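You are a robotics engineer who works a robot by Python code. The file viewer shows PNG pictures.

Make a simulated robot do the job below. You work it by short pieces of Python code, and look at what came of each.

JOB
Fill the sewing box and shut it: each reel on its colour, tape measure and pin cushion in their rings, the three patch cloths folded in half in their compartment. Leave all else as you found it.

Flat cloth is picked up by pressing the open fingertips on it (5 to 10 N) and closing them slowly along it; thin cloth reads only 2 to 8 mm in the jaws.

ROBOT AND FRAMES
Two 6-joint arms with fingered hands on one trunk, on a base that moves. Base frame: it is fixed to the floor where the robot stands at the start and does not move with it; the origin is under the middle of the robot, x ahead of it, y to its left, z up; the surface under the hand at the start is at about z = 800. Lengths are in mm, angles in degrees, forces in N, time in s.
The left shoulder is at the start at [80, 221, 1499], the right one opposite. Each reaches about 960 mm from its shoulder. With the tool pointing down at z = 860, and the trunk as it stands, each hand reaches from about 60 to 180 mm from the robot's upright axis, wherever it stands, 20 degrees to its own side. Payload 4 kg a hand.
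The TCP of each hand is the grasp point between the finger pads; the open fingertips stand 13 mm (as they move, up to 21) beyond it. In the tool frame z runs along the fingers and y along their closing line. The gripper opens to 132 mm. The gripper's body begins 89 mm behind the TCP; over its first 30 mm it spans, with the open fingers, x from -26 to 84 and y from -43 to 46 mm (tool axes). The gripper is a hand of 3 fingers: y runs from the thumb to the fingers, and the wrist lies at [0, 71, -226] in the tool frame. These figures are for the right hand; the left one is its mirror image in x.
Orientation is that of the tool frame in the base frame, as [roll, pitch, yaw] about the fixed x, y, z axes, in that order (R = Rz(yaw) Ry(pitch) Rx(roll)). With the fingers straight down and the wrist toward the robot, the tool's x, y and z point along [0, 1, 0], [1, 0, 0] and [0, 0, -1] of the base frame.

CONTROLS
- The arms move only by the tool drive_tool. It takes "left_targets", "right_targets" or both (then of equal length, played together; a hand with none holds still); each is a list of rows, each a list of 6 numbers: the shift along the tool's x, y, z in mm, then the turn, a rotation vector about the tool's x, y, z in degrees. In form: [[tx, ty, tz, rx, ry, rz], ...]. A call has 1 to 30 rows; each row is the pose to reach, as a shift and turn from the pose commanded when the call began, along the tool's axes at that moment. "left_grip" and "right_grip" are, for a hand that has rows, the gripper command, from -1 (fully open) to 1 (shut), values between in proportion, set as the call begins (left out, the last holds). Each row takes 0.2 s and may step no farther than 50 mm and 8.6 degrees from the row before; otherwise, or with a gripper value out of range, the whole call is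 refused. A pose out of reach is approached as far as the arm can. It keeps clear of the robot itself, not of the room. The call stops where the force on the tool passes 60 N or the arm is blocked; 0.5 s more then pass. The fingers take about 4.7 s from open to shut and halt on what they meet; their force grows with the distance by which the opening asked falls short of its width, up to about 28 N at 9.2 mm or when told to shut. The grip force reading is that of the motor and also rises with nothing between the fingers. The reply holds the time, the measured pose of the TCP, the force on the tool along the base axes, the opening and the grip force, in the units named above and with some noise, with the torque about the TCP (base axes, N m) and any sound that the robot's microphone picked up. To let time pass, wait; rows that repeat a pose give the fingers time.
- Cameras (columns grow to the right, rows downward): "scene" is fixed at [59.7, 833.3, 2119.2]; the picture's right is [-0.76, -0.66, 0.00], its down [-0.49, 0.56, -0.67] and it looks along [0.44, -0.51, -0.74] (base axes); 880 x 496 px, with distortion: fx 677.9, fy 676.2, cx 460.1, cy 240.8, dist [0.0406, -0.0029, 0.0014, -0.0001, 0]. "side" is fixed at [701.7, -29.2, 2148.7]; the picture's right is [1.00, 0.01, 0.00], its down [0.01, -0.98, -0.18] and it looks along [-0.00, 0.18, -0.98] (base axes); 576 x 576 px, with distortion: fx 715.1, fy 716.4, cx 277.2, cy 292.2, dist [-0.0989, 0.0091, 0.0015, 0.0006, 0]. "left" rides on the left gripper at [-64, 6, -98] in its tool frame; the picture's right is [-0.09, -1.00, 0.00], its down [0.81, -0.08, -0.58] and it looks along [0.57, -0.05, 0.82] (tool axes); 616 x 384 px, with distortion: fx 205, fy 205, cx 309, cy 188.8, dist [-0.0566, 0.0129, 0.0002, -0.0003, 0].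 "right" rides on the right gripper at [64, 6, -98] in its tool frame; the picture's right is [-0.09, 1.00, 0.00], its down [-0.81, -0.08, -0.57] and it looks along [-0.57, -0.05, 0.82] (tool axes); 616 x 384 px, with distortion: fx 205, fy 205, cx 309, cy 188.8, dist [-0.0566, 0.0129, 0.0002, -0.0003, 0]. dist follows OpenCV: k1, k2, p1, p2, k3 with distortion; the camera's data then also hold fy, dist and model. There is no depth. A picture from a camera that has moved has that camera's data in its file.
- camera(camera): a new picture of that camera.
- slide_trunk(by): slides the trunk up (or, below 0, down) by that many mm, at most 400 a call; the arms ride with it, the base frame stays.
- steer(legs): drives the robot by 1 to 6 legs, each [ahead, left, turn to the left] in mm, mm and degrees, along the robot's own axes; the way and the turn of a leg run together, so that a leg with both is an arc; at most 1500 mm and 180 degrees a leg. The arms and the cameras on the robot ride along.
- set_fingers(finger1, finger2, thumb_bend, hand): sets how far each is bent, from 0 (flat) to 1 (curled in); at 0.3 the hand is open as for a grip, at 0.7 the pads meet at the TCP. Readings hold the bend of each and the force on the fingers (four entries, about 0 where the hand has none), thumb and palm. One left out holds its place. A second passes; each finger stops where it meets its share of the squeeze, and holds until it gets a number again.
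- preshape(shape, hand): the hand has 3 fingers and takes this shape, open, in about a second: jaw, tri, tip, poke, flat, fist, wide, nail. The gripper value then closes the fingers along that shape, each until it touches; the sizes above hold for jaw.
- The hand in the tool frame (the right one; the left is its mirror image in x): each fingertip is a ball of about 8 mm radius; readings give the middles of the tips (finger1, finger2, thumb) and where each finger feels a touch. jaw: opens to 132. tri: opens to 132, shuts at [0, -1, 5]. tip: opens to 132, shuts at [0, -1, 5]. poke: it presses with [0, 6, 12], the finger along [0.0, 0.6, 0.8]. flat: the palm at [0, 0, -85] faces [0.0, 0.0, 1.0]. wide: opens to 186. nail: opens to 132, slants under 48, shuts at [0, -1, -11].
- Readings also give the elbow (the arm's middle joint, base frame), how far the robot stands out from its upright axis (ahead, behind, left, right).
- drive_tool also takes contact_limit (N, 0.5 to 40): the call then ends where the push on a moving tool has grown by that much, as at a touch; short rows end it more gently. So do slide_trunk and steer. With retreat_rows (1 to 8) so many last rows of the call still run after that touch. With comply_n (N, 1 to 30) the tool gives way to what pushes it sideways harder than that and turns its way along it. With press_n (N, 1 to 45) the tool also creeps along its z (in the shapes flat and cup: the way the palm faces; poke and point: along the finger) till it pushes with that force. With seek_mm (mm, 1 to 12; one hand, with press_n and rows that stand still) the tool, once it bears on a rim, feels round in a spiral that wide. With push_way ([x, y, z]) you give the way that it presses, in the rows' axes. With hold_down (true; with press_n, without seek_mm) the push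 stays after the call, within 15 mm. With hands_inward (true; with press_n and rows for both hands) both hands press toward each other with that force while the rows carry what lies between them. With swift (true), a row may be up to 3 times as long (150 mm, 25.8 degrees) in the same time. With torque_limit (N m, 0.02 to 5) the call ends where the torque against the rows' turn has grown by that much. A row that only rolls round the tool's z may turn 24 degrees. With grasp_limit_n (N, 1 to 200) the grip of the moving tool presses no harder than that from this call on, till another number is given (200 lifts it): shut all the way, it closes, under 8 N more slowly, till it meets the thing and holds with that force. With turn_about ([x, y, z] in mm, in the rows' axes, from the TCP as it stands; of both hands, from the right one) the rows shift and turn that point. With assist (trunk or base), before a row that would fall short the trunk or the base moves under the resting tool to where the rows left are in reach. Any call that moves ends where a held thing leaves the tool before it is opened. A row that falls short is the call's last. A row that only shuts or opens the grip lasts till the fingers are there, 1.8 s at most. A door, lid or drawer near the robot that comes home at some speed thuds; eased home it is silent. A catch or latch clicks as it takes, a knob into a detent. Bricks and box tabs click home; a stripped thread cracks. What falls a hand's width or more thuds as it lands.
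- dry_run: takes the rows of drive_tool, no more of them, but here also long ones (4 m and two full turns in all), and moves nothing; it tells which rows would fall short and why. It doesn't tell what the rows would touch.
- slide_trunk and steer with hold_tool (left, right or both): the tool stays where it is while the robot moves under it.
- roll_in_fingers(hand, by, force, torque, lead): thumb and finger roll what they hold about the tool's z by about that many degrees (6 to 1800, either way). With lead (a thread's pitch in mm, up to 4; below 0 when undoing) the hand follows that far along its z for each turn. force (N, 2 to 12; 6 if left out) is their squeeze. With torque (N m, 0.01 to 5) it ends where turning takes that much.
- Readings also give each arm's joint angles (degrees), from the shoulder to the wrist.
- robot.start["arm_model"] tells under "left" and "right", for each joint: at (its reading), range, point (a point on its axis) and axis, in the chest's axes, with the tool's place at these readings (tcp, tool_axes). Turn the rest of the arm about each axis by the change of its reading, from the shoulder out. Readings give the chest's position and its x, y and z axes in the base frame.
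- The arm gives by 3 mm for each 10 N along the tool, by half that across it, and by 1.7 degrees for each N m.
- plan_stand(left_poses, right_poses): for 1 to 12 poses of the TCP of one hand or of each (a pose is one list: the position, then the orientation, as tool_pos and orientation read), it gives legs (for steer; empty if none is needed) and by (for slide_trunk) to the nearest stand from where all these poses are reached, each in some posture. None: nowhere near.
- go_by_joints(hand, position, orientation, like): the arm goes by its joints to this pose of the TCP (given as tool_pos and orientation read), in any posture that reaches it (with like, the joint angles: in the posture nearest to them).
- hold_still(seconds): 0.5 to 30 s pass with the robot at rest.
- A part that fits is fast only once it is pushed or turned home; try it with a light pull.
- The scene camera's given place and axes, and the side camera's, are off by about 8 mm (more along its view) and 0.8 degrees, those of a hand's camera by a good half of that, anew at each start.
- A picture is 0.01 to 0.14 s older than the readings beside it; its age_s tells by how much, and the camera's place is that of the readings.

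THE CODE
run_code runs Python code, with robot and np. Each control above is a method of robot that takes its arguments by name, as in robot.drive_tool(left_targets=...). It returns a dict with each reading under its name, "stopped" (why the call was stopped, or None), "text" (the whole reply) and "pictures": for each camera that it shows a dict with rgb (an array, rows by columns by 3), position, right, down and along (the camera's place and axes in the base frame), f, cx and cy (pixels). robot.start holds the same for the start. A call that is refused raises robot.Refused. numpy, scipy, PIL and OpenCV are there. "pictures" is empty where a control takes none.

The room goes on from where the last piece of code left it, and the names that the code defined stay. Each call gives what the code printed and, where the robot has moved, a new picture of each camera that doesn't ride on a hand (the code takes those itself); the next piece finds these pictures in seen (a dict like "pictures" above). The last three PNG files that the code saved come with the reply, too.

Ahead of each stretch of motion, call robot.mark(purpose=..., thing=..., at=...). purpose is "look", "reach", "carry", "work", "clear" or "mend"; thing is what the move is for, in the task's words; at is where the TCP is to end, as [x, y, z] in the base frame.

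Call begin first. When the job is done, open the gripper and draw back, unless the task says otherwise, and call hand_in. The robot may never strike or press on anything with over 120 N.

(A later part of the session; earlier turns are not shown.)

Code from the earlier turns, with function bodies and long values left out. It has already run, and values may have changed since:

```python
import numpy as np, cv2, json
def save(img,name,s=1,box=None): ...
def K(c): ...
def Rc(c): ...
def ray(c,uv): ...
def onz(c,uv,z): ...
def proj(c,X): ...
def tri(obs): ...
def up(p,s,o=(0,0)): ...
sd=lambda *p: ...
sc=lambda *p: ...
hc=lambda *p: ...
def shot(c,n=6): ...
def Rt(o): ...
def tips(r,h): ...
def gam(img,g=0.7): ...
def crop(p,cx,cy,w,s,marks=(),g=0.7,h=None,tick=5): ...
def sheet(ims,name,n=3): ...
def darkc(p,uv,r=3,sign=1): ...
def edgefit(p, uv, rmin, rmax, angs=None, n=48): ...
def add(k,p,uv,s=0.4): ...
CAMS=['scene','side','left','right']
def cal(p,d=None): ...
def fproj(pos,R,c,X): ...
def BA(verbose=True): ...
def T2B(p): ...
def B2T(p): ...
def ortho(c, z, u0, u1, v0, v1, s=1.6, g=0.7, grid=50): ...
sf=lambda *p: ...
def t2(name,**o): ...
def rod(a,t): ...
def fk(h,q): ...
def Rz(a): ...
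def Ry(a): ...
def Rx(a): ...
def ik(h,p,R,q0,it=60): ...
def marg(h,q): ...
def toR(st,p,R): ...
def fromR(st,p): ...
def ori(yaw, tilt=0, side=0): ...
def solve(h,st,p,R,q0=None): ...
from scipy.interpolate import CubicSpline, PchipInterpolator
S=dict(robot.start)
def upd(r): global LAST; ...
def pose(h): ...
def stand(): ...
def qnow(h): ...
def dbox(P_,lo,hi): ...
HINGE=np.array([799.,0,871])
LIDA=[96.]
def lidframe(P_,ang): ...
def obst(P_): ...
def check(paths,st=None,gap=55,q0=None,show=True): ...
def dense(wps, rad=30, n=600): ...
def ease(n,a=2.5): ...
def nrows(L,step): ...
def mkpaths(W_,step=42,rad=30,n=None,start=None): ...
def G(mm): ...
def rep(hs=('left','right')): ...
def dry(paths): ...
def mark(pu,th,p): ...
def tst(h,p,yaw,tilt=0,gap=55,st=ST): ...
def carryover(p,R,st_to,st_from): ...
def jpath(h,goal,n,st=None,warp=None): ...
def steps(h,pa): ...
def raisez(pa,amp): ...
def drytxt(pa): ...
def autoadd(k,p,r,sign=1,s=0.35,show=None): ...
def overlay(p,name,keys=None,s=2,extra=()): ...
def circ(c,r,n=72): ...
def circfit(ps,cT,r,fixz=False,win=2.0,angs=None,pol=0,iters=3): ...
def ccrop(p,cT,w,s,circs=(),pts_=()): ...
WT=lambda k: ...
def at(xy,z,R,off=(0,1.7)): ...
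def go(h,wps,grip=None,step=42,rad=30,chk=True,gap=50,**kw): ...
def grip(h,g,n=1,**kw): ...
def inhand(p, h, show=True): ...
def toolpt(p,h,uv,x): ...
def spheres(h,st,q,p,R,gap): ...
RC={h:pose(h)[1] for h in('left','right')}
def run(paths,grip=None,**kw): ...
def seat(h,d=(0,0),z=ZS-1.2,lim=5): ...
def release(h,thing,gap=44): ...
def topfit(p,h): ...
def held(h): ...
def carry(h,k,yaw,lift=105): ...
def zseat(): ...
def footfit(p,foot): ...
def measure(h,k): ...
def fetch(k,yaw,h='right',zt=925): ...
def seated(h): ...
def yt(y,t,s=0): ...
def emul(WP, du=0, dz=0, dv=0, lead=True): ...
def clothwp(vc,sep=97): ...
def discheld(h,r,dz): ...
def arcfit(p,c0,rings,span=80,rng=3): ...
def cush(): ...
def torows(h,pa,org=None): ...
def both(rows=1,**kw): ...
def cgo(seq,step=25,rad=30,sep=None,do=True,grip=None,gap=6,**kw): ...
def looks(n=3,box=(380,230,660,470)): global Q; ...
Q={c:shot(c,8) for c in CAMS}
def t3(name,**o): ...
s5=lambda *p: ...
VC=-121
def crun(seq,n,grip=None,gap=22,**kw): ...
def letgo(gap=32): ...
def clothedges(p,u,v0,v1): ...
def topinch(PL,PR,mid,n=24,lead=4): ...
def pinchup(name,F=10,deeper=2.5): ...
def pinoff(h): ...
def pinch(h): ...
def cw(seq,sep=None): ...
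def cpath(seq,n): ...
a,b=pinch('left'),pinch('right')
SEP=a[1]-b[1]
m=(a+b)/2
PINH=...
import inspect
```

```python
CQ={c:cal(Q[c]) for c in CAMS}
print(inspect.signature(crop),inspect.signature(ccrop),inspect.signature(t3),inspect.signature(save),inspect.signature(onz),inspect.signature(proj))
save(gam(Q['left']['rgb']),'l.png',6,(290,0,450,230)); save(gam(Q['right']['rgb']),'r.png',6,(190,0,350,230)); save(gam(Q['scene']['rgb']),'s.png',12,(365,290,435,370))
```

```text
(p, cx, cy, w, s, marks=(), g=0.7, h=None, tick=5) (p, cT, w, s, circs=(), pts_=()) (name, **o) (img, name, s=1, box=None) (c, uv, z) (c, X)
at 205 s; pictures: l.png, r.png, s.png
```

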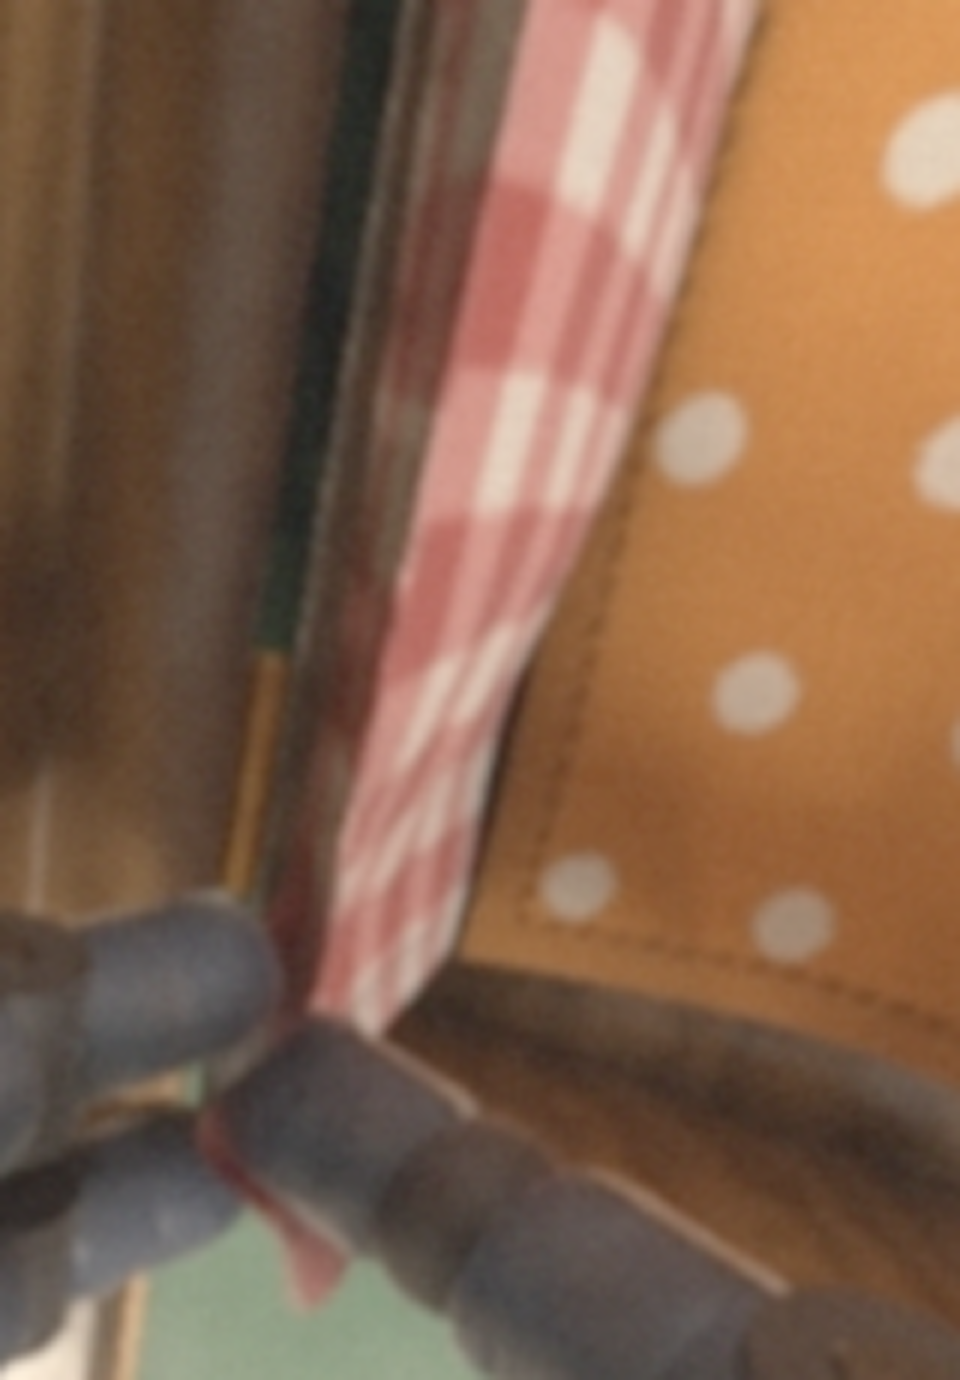

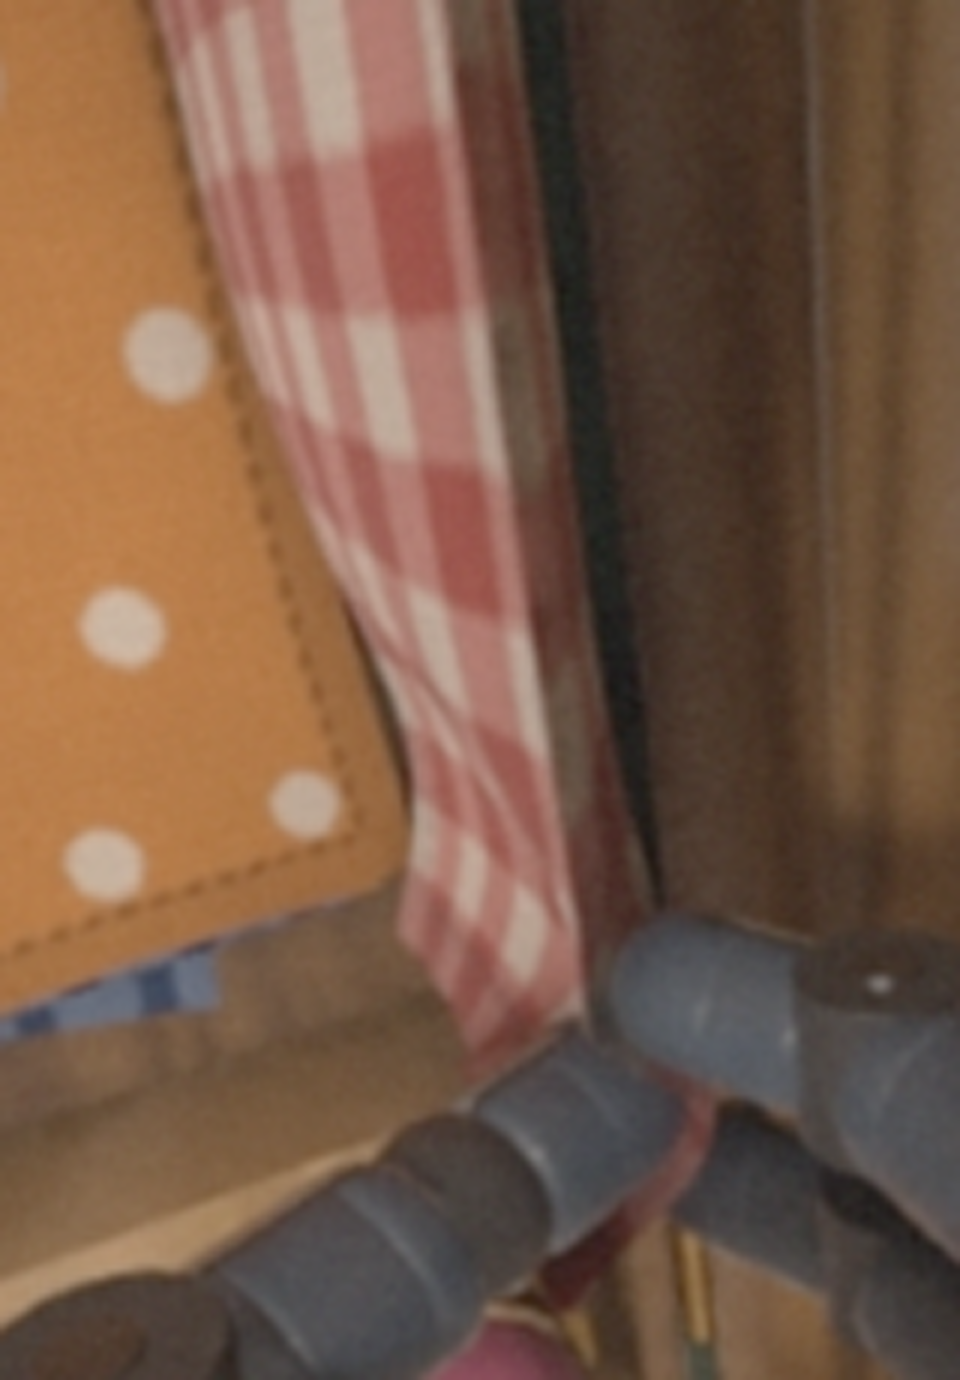

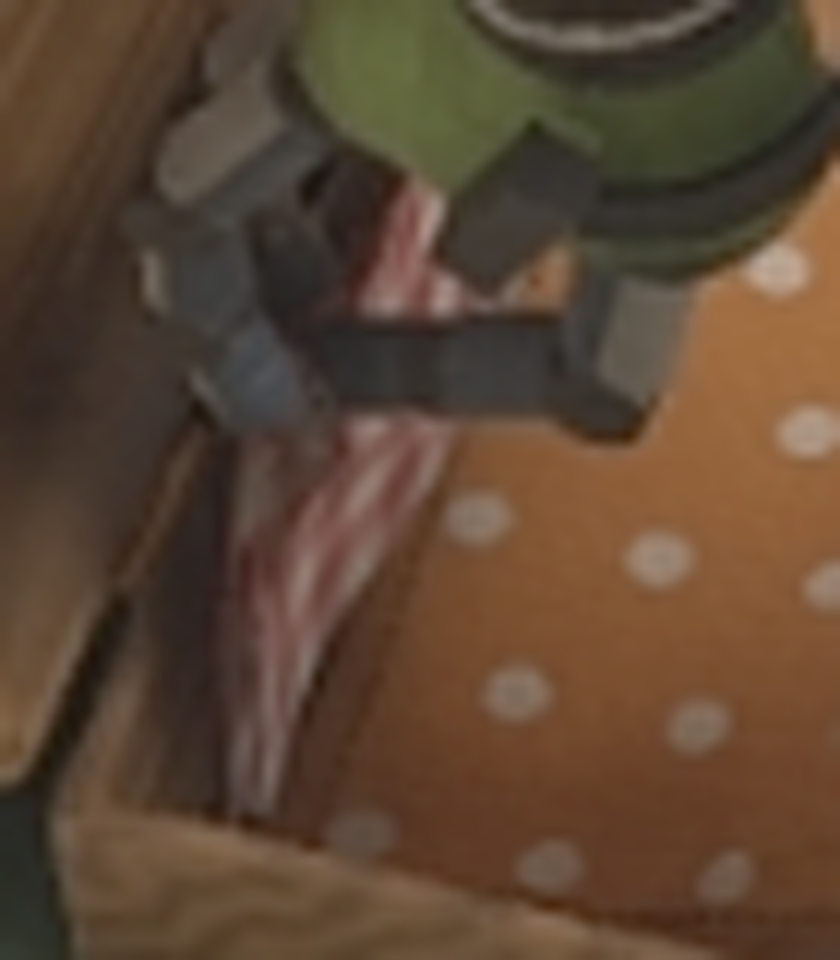

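```python
def L(x,y): return (290+x/6-.5+.083,y/6-.5+.083)
def Rr(x,y): return (190+x/6-.5+.083,y/6-.5+.083)
def Ss(x,y): return (365+x/12-.5,290+y/12-.5)
for z in(830,838):
    print(z,[onz(CQ['left'],L(*p),z).round(0).tolist() for p in[(755,0),(690,235),(610,490),(515,680),(470,880),(455,945)]])
    print(z,[onz(CQ['right'],Rr(*p),z).round(0).tolist() for p in[(160,0),(230,285),(300,500),(400,700),(412,850),(402,935)]])
    print(z,[onz(CQ['scene'],Ss(*p),z).round(0).tolist() for p in[(450,440),(330,630),(272,810),(238,815)]])
t3('lcorner',left=L(455,945),scene=Ss(268,820))
print('orange corner',onz(CQ['left'],L(455,962),816),onz(CQ['right'],Rr(418,870),816))
```

```text
830 [[751.0, 199.0, 830.0], [741.0, 221.0, 830.0], [729.0, 251.0, 830.0], [723.0, 280.0, 830.0], [707.0, 311.0, 830.0], [702.0, 322.0, 830.0]]
830 [[744.0, 213.0, 830.0], [757.0, 185.0, 830.0], [770.0, 161.0, 830.0], [791.0, 135.0, 830.0], [799.0, 111.0, 830.0], [800.0, 95.0, 830.0]]
830 [[733.0, 238.0, 830.0], [720.0, 283.0, 830.0], [701.0, 318.0, 830.0], [705.0, 323.0, 830.0]]
838 [[749.0, 200.0, 838.0], [739.0, 221.0, 838.0], [728.0, 249.0, 838.0], [722.0, 278.0, 838.0], [707.0, 307.0, 838.0], [702.0, 318.0, 838.0]]
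838 [[743.0, 211.0, 838.0], [755.0, 184.0, 838.0], [768.0, 161.0, 838.0], [788.0, 136.0, 838.0], [795.0, 112.0, 838.0], [796.0, 97.0, 838.0]]
838 [[728.0, 242.0, 838.0], [716.0, 287.0, 838.0], [697.0, 321.0, 838.0], [701.0, 326.0, 838.0]]
lcorner [771.   3. 831.] [array([1.3, 0.2]), array([-0.6, -0.2])]
orange corner [699.75294078 331.70770297 816.        ] [806.0113966 103.5728348 816.       ]
at 205 s; pictures: none, as the robot has not moved
```

```python
oz=lambda c,uv,z: B2T@onz(CQ[c],uv,z) if not callable(B2T) else B2T(onz(CQ[c],uv,z))
z=832
print([oz('left',L(*p),z).round(0).tolist() for p in[(755,0),(690,235),(610,490),(515,680),(470,880),(455,945)]])
print([oz('right',Rr(*p),z).round(0).tolist() for p in[(160,0),(230,285),(300,500),(400,700),(412,850),(402,935)]])
print([oz('scene',Ss(*p),z).round(0).tolist() for p in[(450,440),(330,630),(272,810),(238,815)]])
print('orange corner',oz('left',L(455,962),816),oz('right',Rr(418,870),816))
vl,vr=-23,-217.5; u0=774; zt=921
seq=[((u0,vl,zt+6),(u0,vr,zt+5),29),((u0-4,vl,zt-3),(u0-4,vr,zt-4),28),((u0-24,vl,zt-15),(u0-24,vr,zt-16),26),((716,vl,879),(716,vr,877),19),((676,vl,850),(676,vr,847),13)]
pa=cpath(seq,18); check(pa,gap=14); print(drytxt(pa))
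for h in pa:
    p,R=pa[h][-1]; print(h,p.round(1),[(p+R@np.array(x)).round(0) for x in[(0,-47,-46),(0,-60,-46),(0,-25,-15)]])
print(S['left_fingertips'] if 'left_fingertips' in S else [k for k in S.keys()])
```

```text
[[766.0, -129.0, 832.0], [766.0, -104.0, 832.0], [767.0, -73.0, 832.0], [774.0, -44.0, 832.0], [772.0, -10.0, 832.0], [772.0, 2.0, 832.0]]
[[765.0, -113.0, 832.0], [765.0, -144.0, 832.0], [768.0, -171.0, 832.0], [776.0, -203.0, 832.0], [772.0, -228.0, 832.0], [767.0, -243.0, 832.0]]
[[765.0, -85.0, 832.0], [772.0, -38.0, 832.0], [769.0, 1.0, 832.0], [774.0, 4.0, 832.0]]
orange corner [774.28349127  13.00974564 816.        ] [ 776.80780618 -238.64479007  816.        ]
left rows 18 noIK [] margin [ 95.  86.  54. 159.  12. 160.] maxdq 3 q [ -12.   21.   56.    5. -103.   12.] {'table': (38, 17, 27), 'wall': (57, 2, 20), 'lid': (29, 2, 21), 'box': (20, 17, 28)}
right rows 18 noIK [] margin [ 90.  86.  53. 156.  13. 155.] maxdq 3 q [ -17.   21.   55.    8. -102.   17.] {'table': (35, 17, 27), 'lid': (36, 4, 19), 'box': (13, 17, 28)}
 arm-arm 27 5
every row is in reach
left fingertips at the last pose, as now bent (base frame): [[636.0, 251.0, 851.0], [625.0, 273.0, 851.0], [620.0, 257.0, 849.0]]
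right fingertips at the last pose, as now bent (base frame): [[705.0, 95.0, 848.0], [716.0, 73.0, 848.0], [700.0, 80.0, 846.0]]
left [683.3 -23.  854.1] [array([627., -23., 888.]), array([614., -23., 885.]), array([656., -23., 863.])]
right [ 676.4 -217.5  851.5] [array([ 620., -218.,  886.]), array([ 608., -218.,  883.]), array([ 649., -218.,  860.])]
[[-11.0, -0.9, 3.4], [12.1, -2.3, 2.9], [0.4, -14.4, 1.5]]
at 209 s; pictures: scene, side
```

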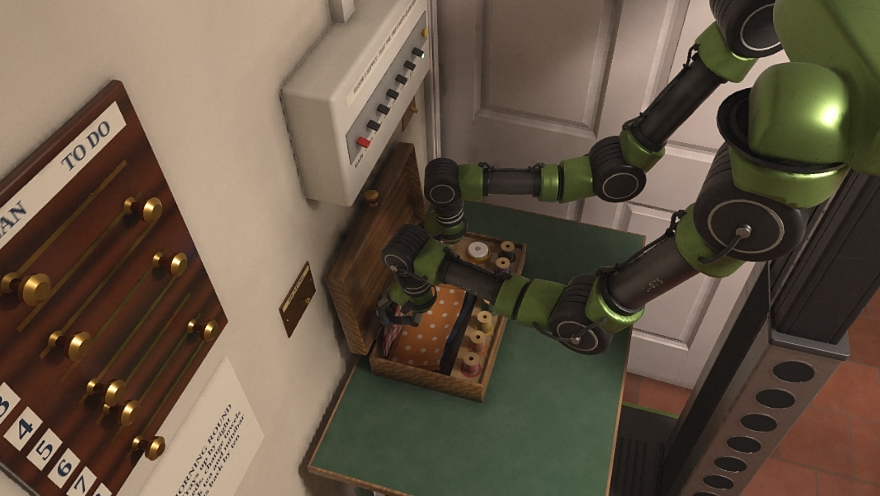

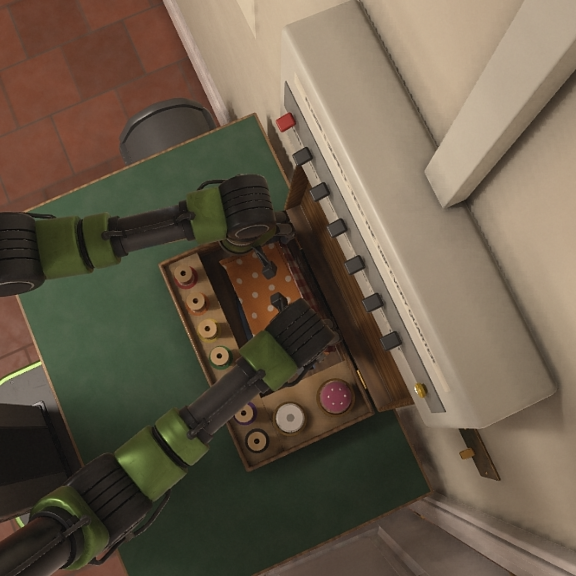

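```python
u0=772; zt=922
seq=[((u0,vl,zt+6),(u0,vr,zt+5),29),((u0-4,vl,zt-3),(u0-4,vr,zt-4),28),((u0-24,vl,zt-15),(u0-24,vr,zt-16),26),((715,vl,880),(715,vr,878),19),((675,vl,851),(675,vr,848),13)]
mark('work','checked patch cloth',(680,VC,852))
crun(seq,18,gap=14)
looks(3,(340,200,620,440))
```

```text
left rows 18 noIK [] margin [ 95.  86.  54. 159.  12. 160.] maxdq 3 q [ -12.   21.   56.    5. -103.   12.] {'table': (39, 17, 27), 'wall': (59, 2, 20), 'lid': (30, 2, 20), 'box': (19, 17, 28)}
right rows 18 noIK [] margin [ 90.  86.  53. 156.  13. 155.] maxdq 3 q [ -17.   21.   55.    8. -102.   17.] {'table': (36, 17, 27), 'lid': (38, 4, 19), 'box': (12, 17, 28)}
 arm-arm 27 5
every row is in reach
  miss left [1.9 0.2 0.4] [-0.1 -0.3  0.3]
  miss right [ 0.7 -0.2  0.3] [-0.  -0.2 -0. ]
t 213.1 stopped: None {}
  left [684.2 -22.8 855.5] yaw 0.3 z [ 0.23  -0.    -0.973] F [-0.3 -0.5  1.7] gap 4.3 gf 27.9 [0.1, 0.0, 0.0, 0.0, 0.1, 0.1] q [ -12.   20.   57.    5. -103.   12.]
  right [ 676.  -217.7  852.8] yaw -0.0 z [ 0.228 -0.    -0.974] F [1.6 4.8 0.4] gap 0.0 gf 28.7 [0.1, 0.1, 0.0, 0.0, 0.0, 0.0] q [ -17.   21.   55.    8. -102.   17.]
  pinch [676.9 -22.8 851.4] [ 675.7 -217.7  848.3]
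at 214 s; pictures: scene, side, hands.png, scene.png
```

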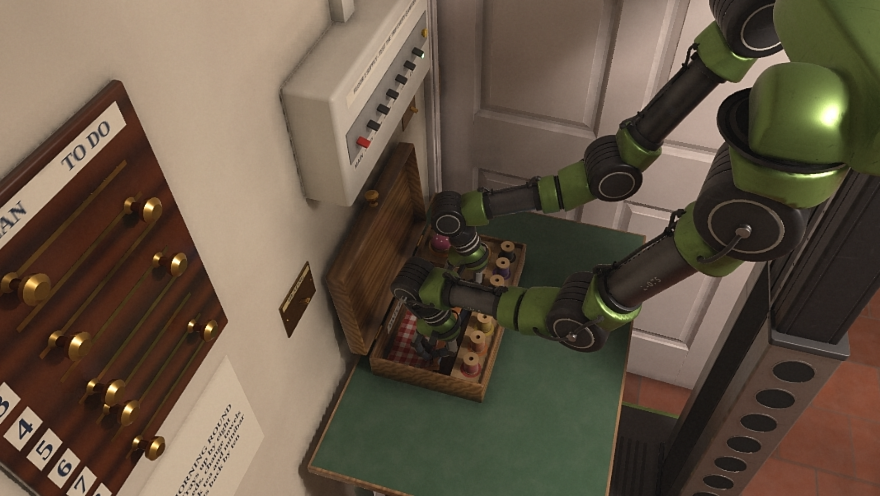

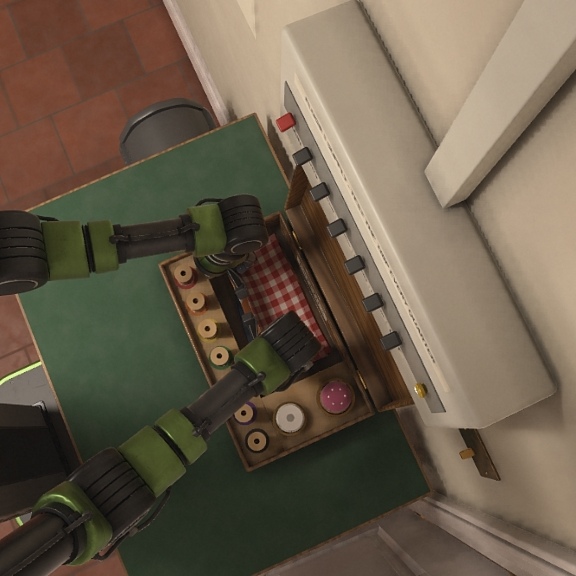

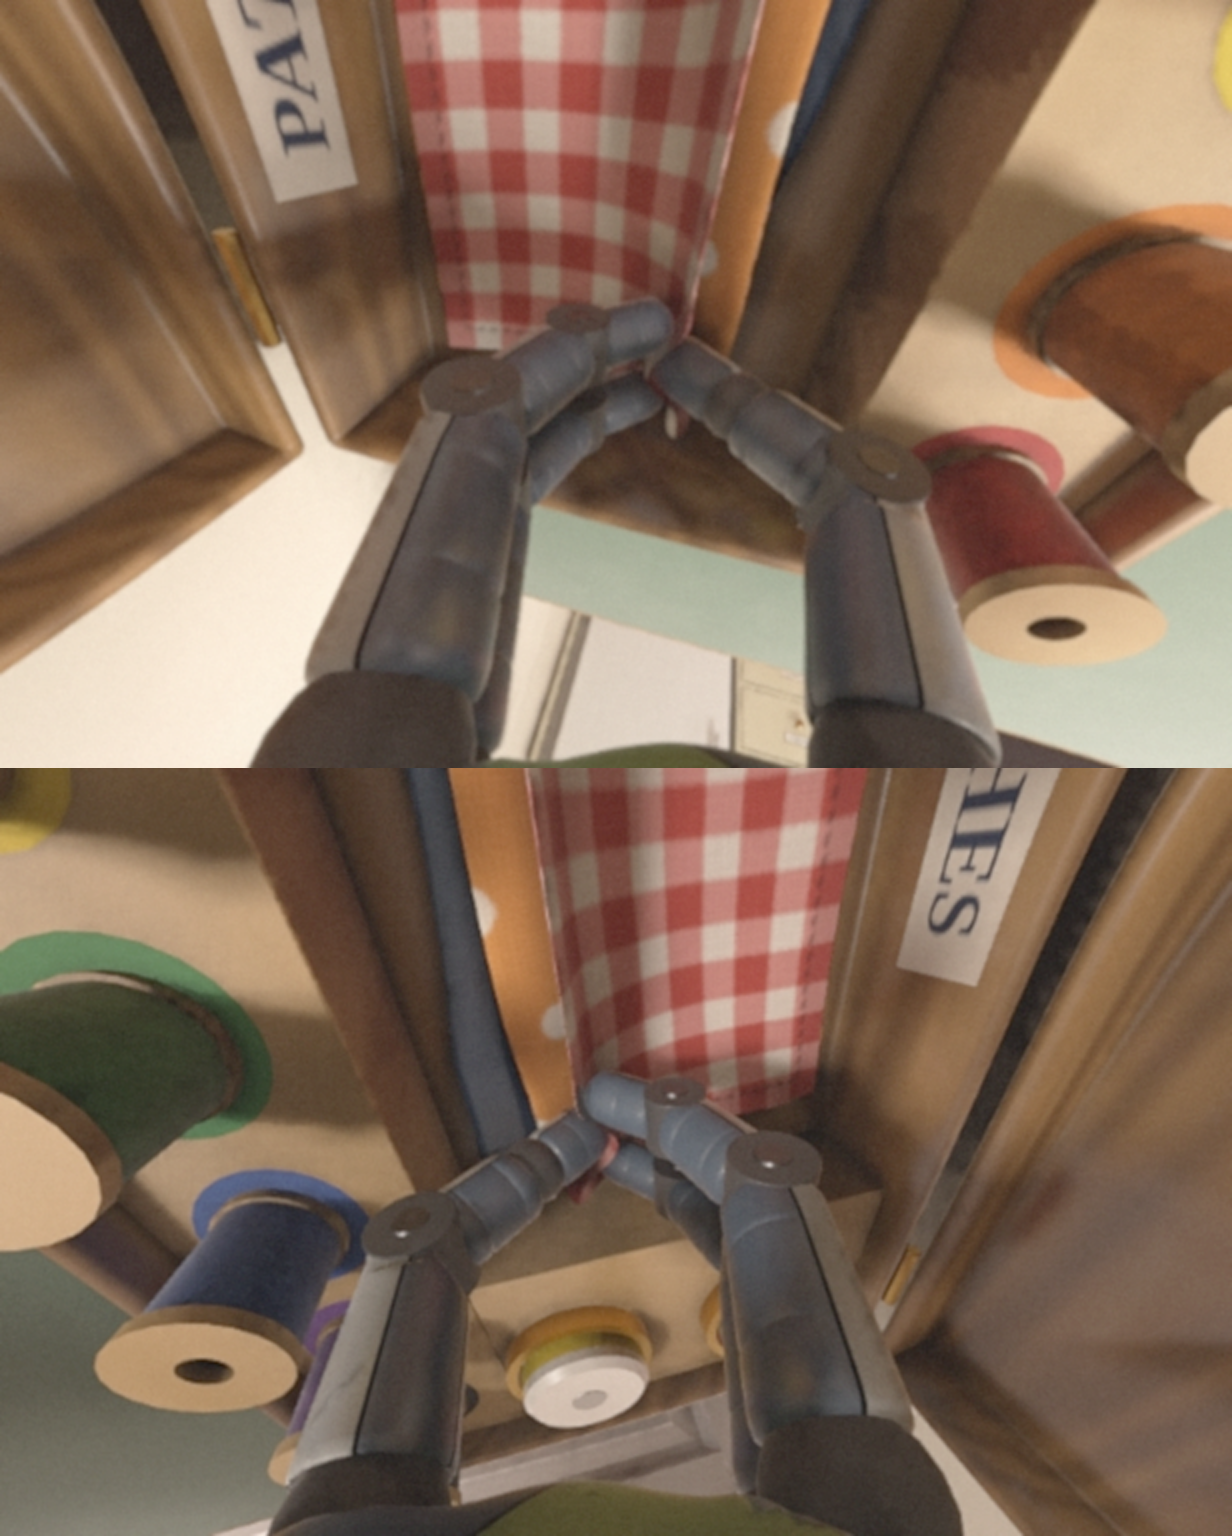

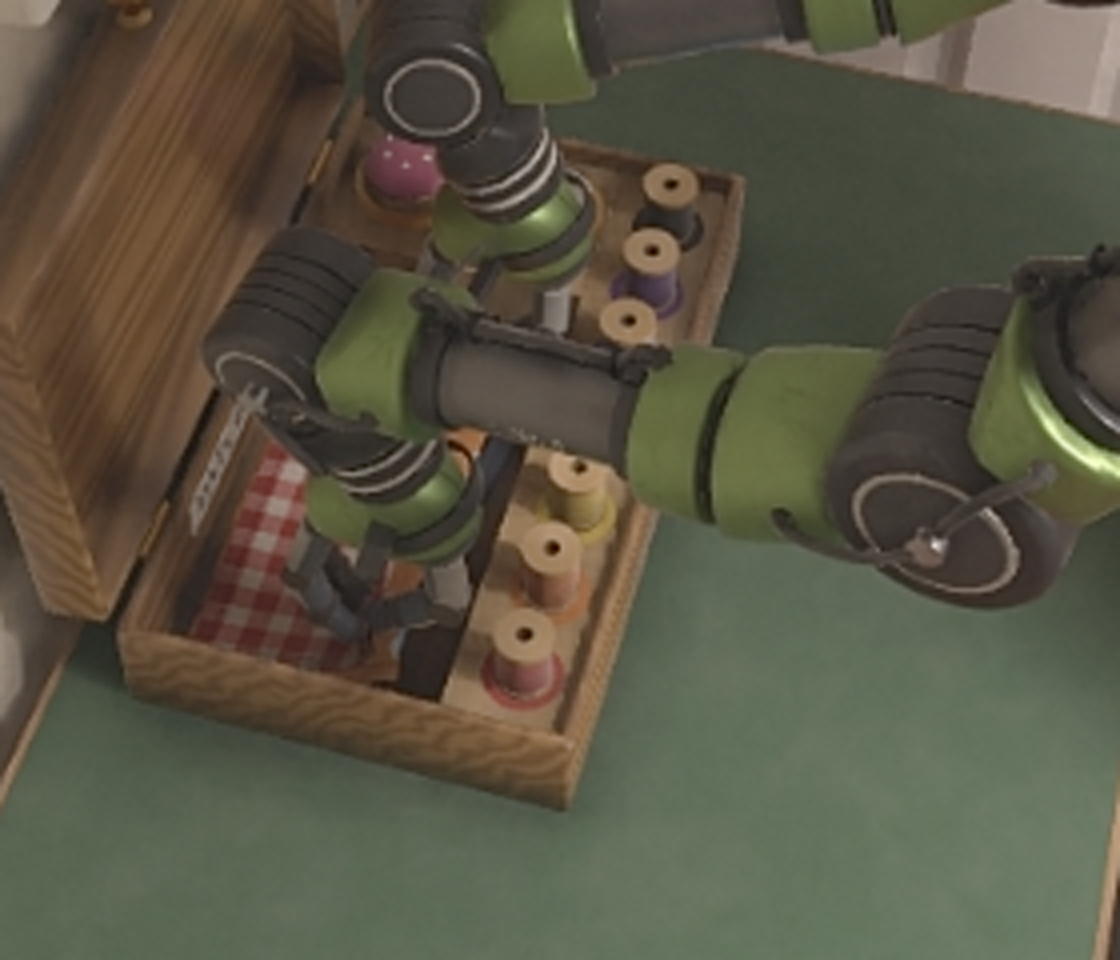

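```python
pl,pr=pose('left')[0],pose('right')[0]
mark('clear','checked patch cloth',(690,VC,945))
letgo(32)
pl,pr=pose('left')[0],pose('right')[0]
pa=mkpaths({'left':[(pl+[4,0,42],ori(0,18)),(pl+[6,12,85],ori(0,29))],'right':[(pr+[8,0,42],ori(0,18)),(pr+[12,-12,87],ori(0,29))]},step=25,rad=20,start={h:(pose(h)[0],RC[h]) for h in('left','right')})
check(pa,gap=32); t=drytxt(pa); print(t.split('\n')[0])
if 'would fall short' not in t: run(pa)
looks(3,(340,170,620,440))
```

```text
miss left [-0.6  0.9 -0.6] [ 0.03 -0.01  0.11]
  miss right [-0.4  0.2 -0.5] [-0.1  -0.04  0.  ]
t 216.4 stopped: None {}
  left [685.6 -21.9 862.9] yaw 0.2 z [ 0.227  0.001 -0.974] F [-1.1  3.2  1.1] gap 32.2 gf 0.1 [0.0, 0.0, 0.1, 0.0, 0.0, 0.0] q [ -12.   20.   59.    5. -105.   12.]
  right [ 677.6 -217.6  860.3] yaw 0.0 z [ 0.227 -0.002 -0.974] F [ 0.9  0.6 -0.5] gap 31.6 gf 0.0 [0.1, 0.1, 0.0, 0.0, 0.0, 0.0] q [ -17.   21.   57.    8. -103.   18.]
left rows 7 noIK [] margin [ 95.  74.  58. 159.   6. 160.] maxdq 6 q [ -12.    8.   89.    2. -107.   12.] {'table': (51, 0, 27), 'box': (21, 0, 28)}
right rows 7 noIK [] margin [ 90.  75.  57. 156.   7. 153.] maxdq 6 q [ -17.    9.   87.    4. -107.   19.] {'table': (48, 0, 27), 'box': (14, 0, 28)}
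 arm-arm 28 1
every row is in reach
  miss left [-0.2  0.1 -0.5] [ 0.2  0.3 -0.2]
  miss right [ 0.9 -0.2 -0.2] [-0.1  0.3  0.1]
t 218.3 stopped: None {}
  left [691.4  -9.8 947.4] yaw -0.3 z [ 0.48   0.001 -0.877] F [-1.2  2.9  0.6] gap 32.2 gf 0.0 [0.0, 0.0, 0.0, 0.0, 0.0, 0.1] q [ -12.    8.   89.    2. -108.   12.]
  right [ 690.5 -229.8  947.1] yaw 0.2 z [ 0.48  -0.001 -0.877] F [-0.2 -0.7 -0.9] gap 31.6 gf 0.0 [0.0, 0.1, 0.0, 0.0, 0.1, 0.0] q [ -18.   10.   87.    4. -107.   19.]
at 218 s; pictures: scene, side, hands.png, scene.png
```

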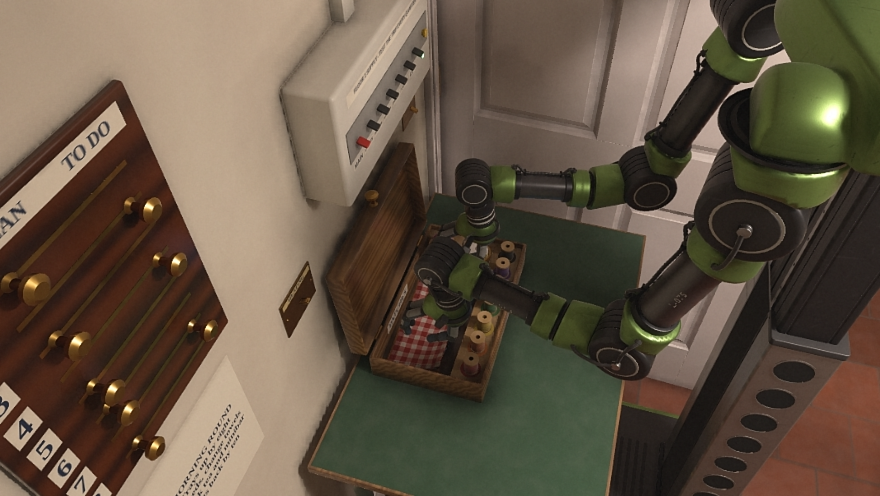

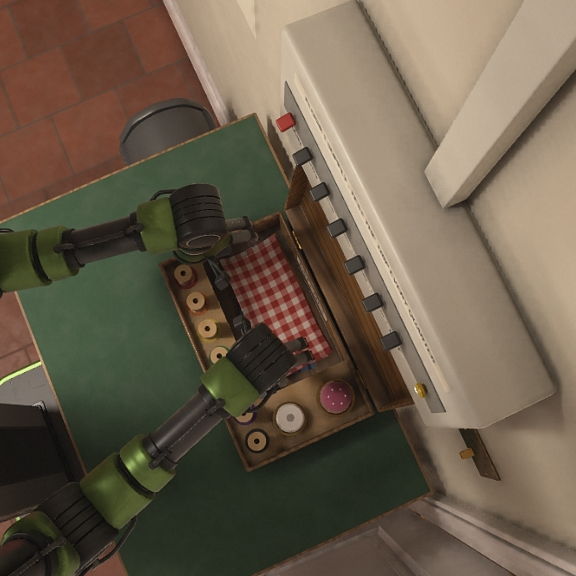

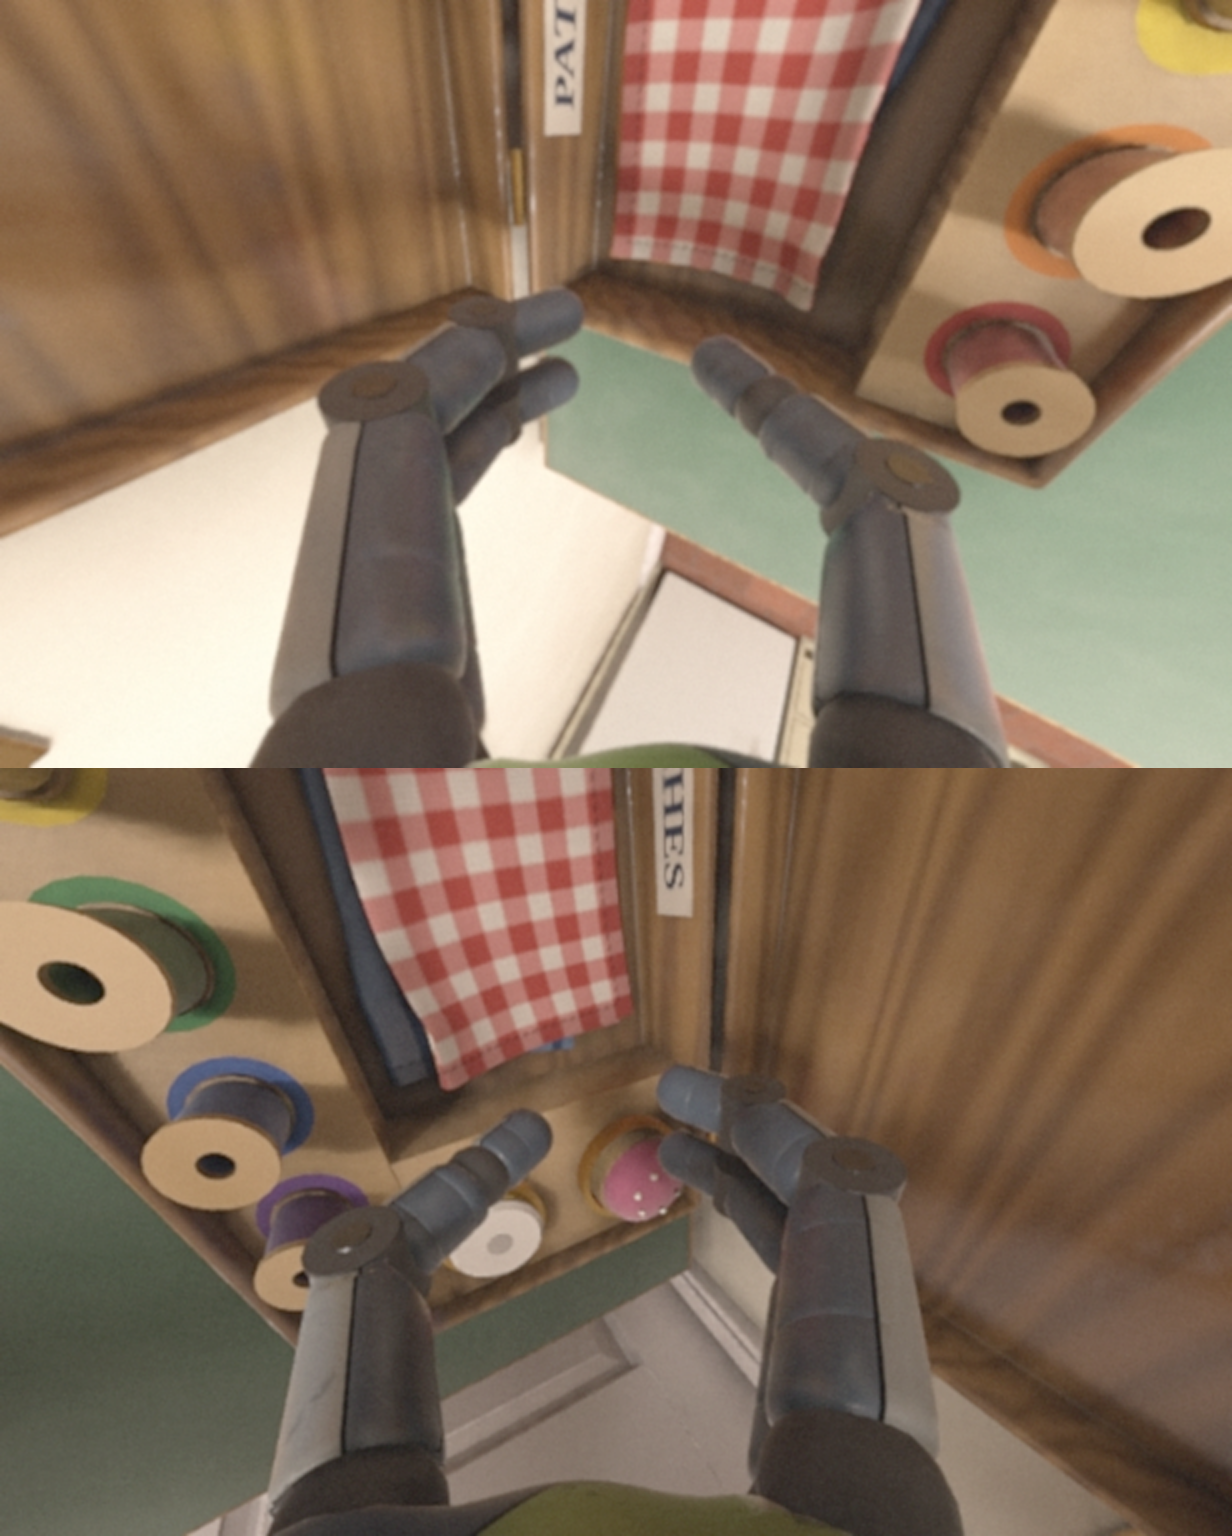

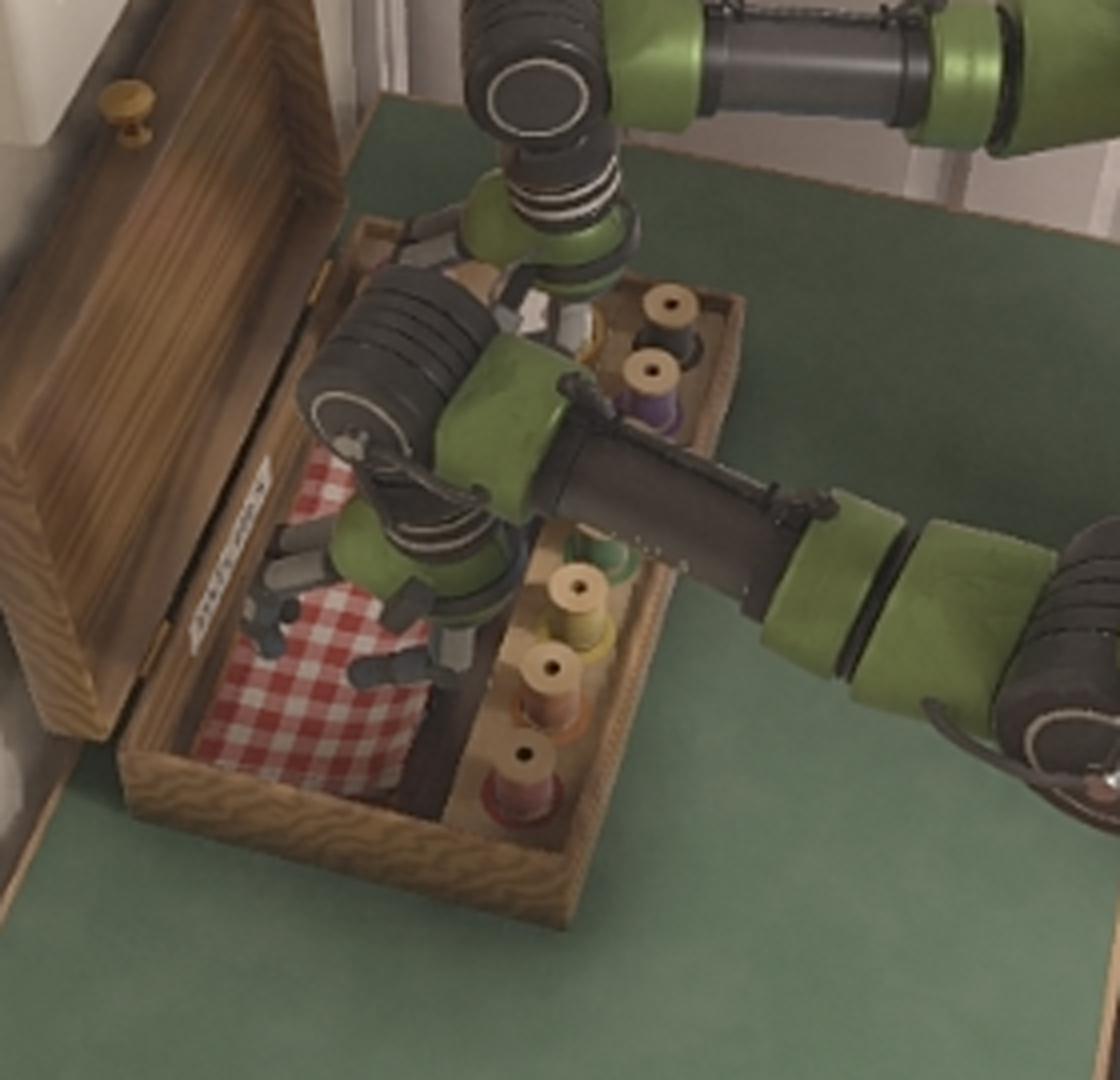

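```python
CQ={c:cal(Q[c]) for c in CAMS}
Qs=shot('scene',8)
save(gam(Qs['rgb']),'knob.png',24,(355,180,391,216))
save(gam(Qs['rgb']),'lid.png',5,(310,130,450,380))
o=ortho(CQ['side'],822,540,830,-390,60,2.5); print(type(o))
save(o,'ortho.png') if isinstance(o,np.ndarray) else o.save('ortho.png')
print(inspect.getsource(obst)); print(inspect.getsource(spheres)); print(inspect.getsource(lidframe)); print(HINGE,LIDA)
```

```text
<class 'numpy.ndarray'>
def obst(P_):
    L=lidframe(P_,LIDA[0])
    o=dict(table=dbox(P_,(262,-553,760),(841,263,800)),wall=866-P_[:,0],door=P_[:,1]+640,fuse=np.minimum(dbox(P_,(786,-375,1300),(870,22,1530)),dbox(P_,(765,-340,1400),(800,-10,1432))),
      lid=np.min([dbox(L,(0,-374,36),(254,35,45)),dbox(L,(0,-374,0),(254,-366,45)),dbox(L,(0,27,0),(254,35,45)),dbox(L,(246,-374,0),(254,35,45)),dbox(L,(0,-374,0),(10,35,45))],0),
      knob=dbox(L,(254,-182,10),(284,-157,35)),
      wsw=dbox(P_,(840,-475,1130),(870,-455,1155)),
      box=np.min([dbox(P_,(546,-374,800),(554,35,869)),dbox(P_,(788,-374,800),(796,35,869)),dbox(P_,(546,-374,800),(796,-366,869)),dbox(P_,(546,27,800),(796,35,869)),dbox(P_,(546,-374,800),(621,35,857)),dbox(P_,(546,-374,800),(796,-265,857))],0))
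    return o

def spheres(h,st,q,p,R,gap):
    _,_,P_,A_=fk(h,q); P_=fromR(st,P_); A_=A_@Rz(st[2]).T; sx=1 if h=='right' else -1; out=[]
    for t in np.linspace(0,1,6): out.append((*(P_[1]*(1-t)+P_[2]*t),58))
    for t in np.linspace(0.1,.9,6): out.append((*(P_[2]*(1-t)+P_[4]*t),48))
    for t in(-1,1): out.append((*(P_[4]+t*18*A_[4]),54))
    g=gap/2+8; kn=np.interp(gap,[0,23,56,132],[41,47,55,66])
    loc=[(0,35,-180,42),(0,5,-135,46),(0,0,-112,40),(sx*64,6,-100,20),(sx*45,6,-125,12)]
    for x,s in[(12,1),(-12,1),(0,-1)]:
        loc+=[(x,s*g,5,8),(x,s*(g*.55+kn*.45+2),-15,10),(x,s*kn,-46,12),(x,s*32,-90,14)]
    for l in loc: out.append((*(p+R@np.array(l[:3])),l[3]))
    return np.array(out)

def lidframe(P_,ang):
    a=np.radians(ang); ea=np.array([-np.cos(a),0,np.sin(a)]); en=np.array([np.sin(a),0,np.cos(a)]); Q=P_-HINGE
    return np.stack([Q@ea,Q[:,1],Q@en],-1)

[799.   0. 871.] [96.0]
at 218 s; pictures: knob.png, lid.png, ortho.png
```

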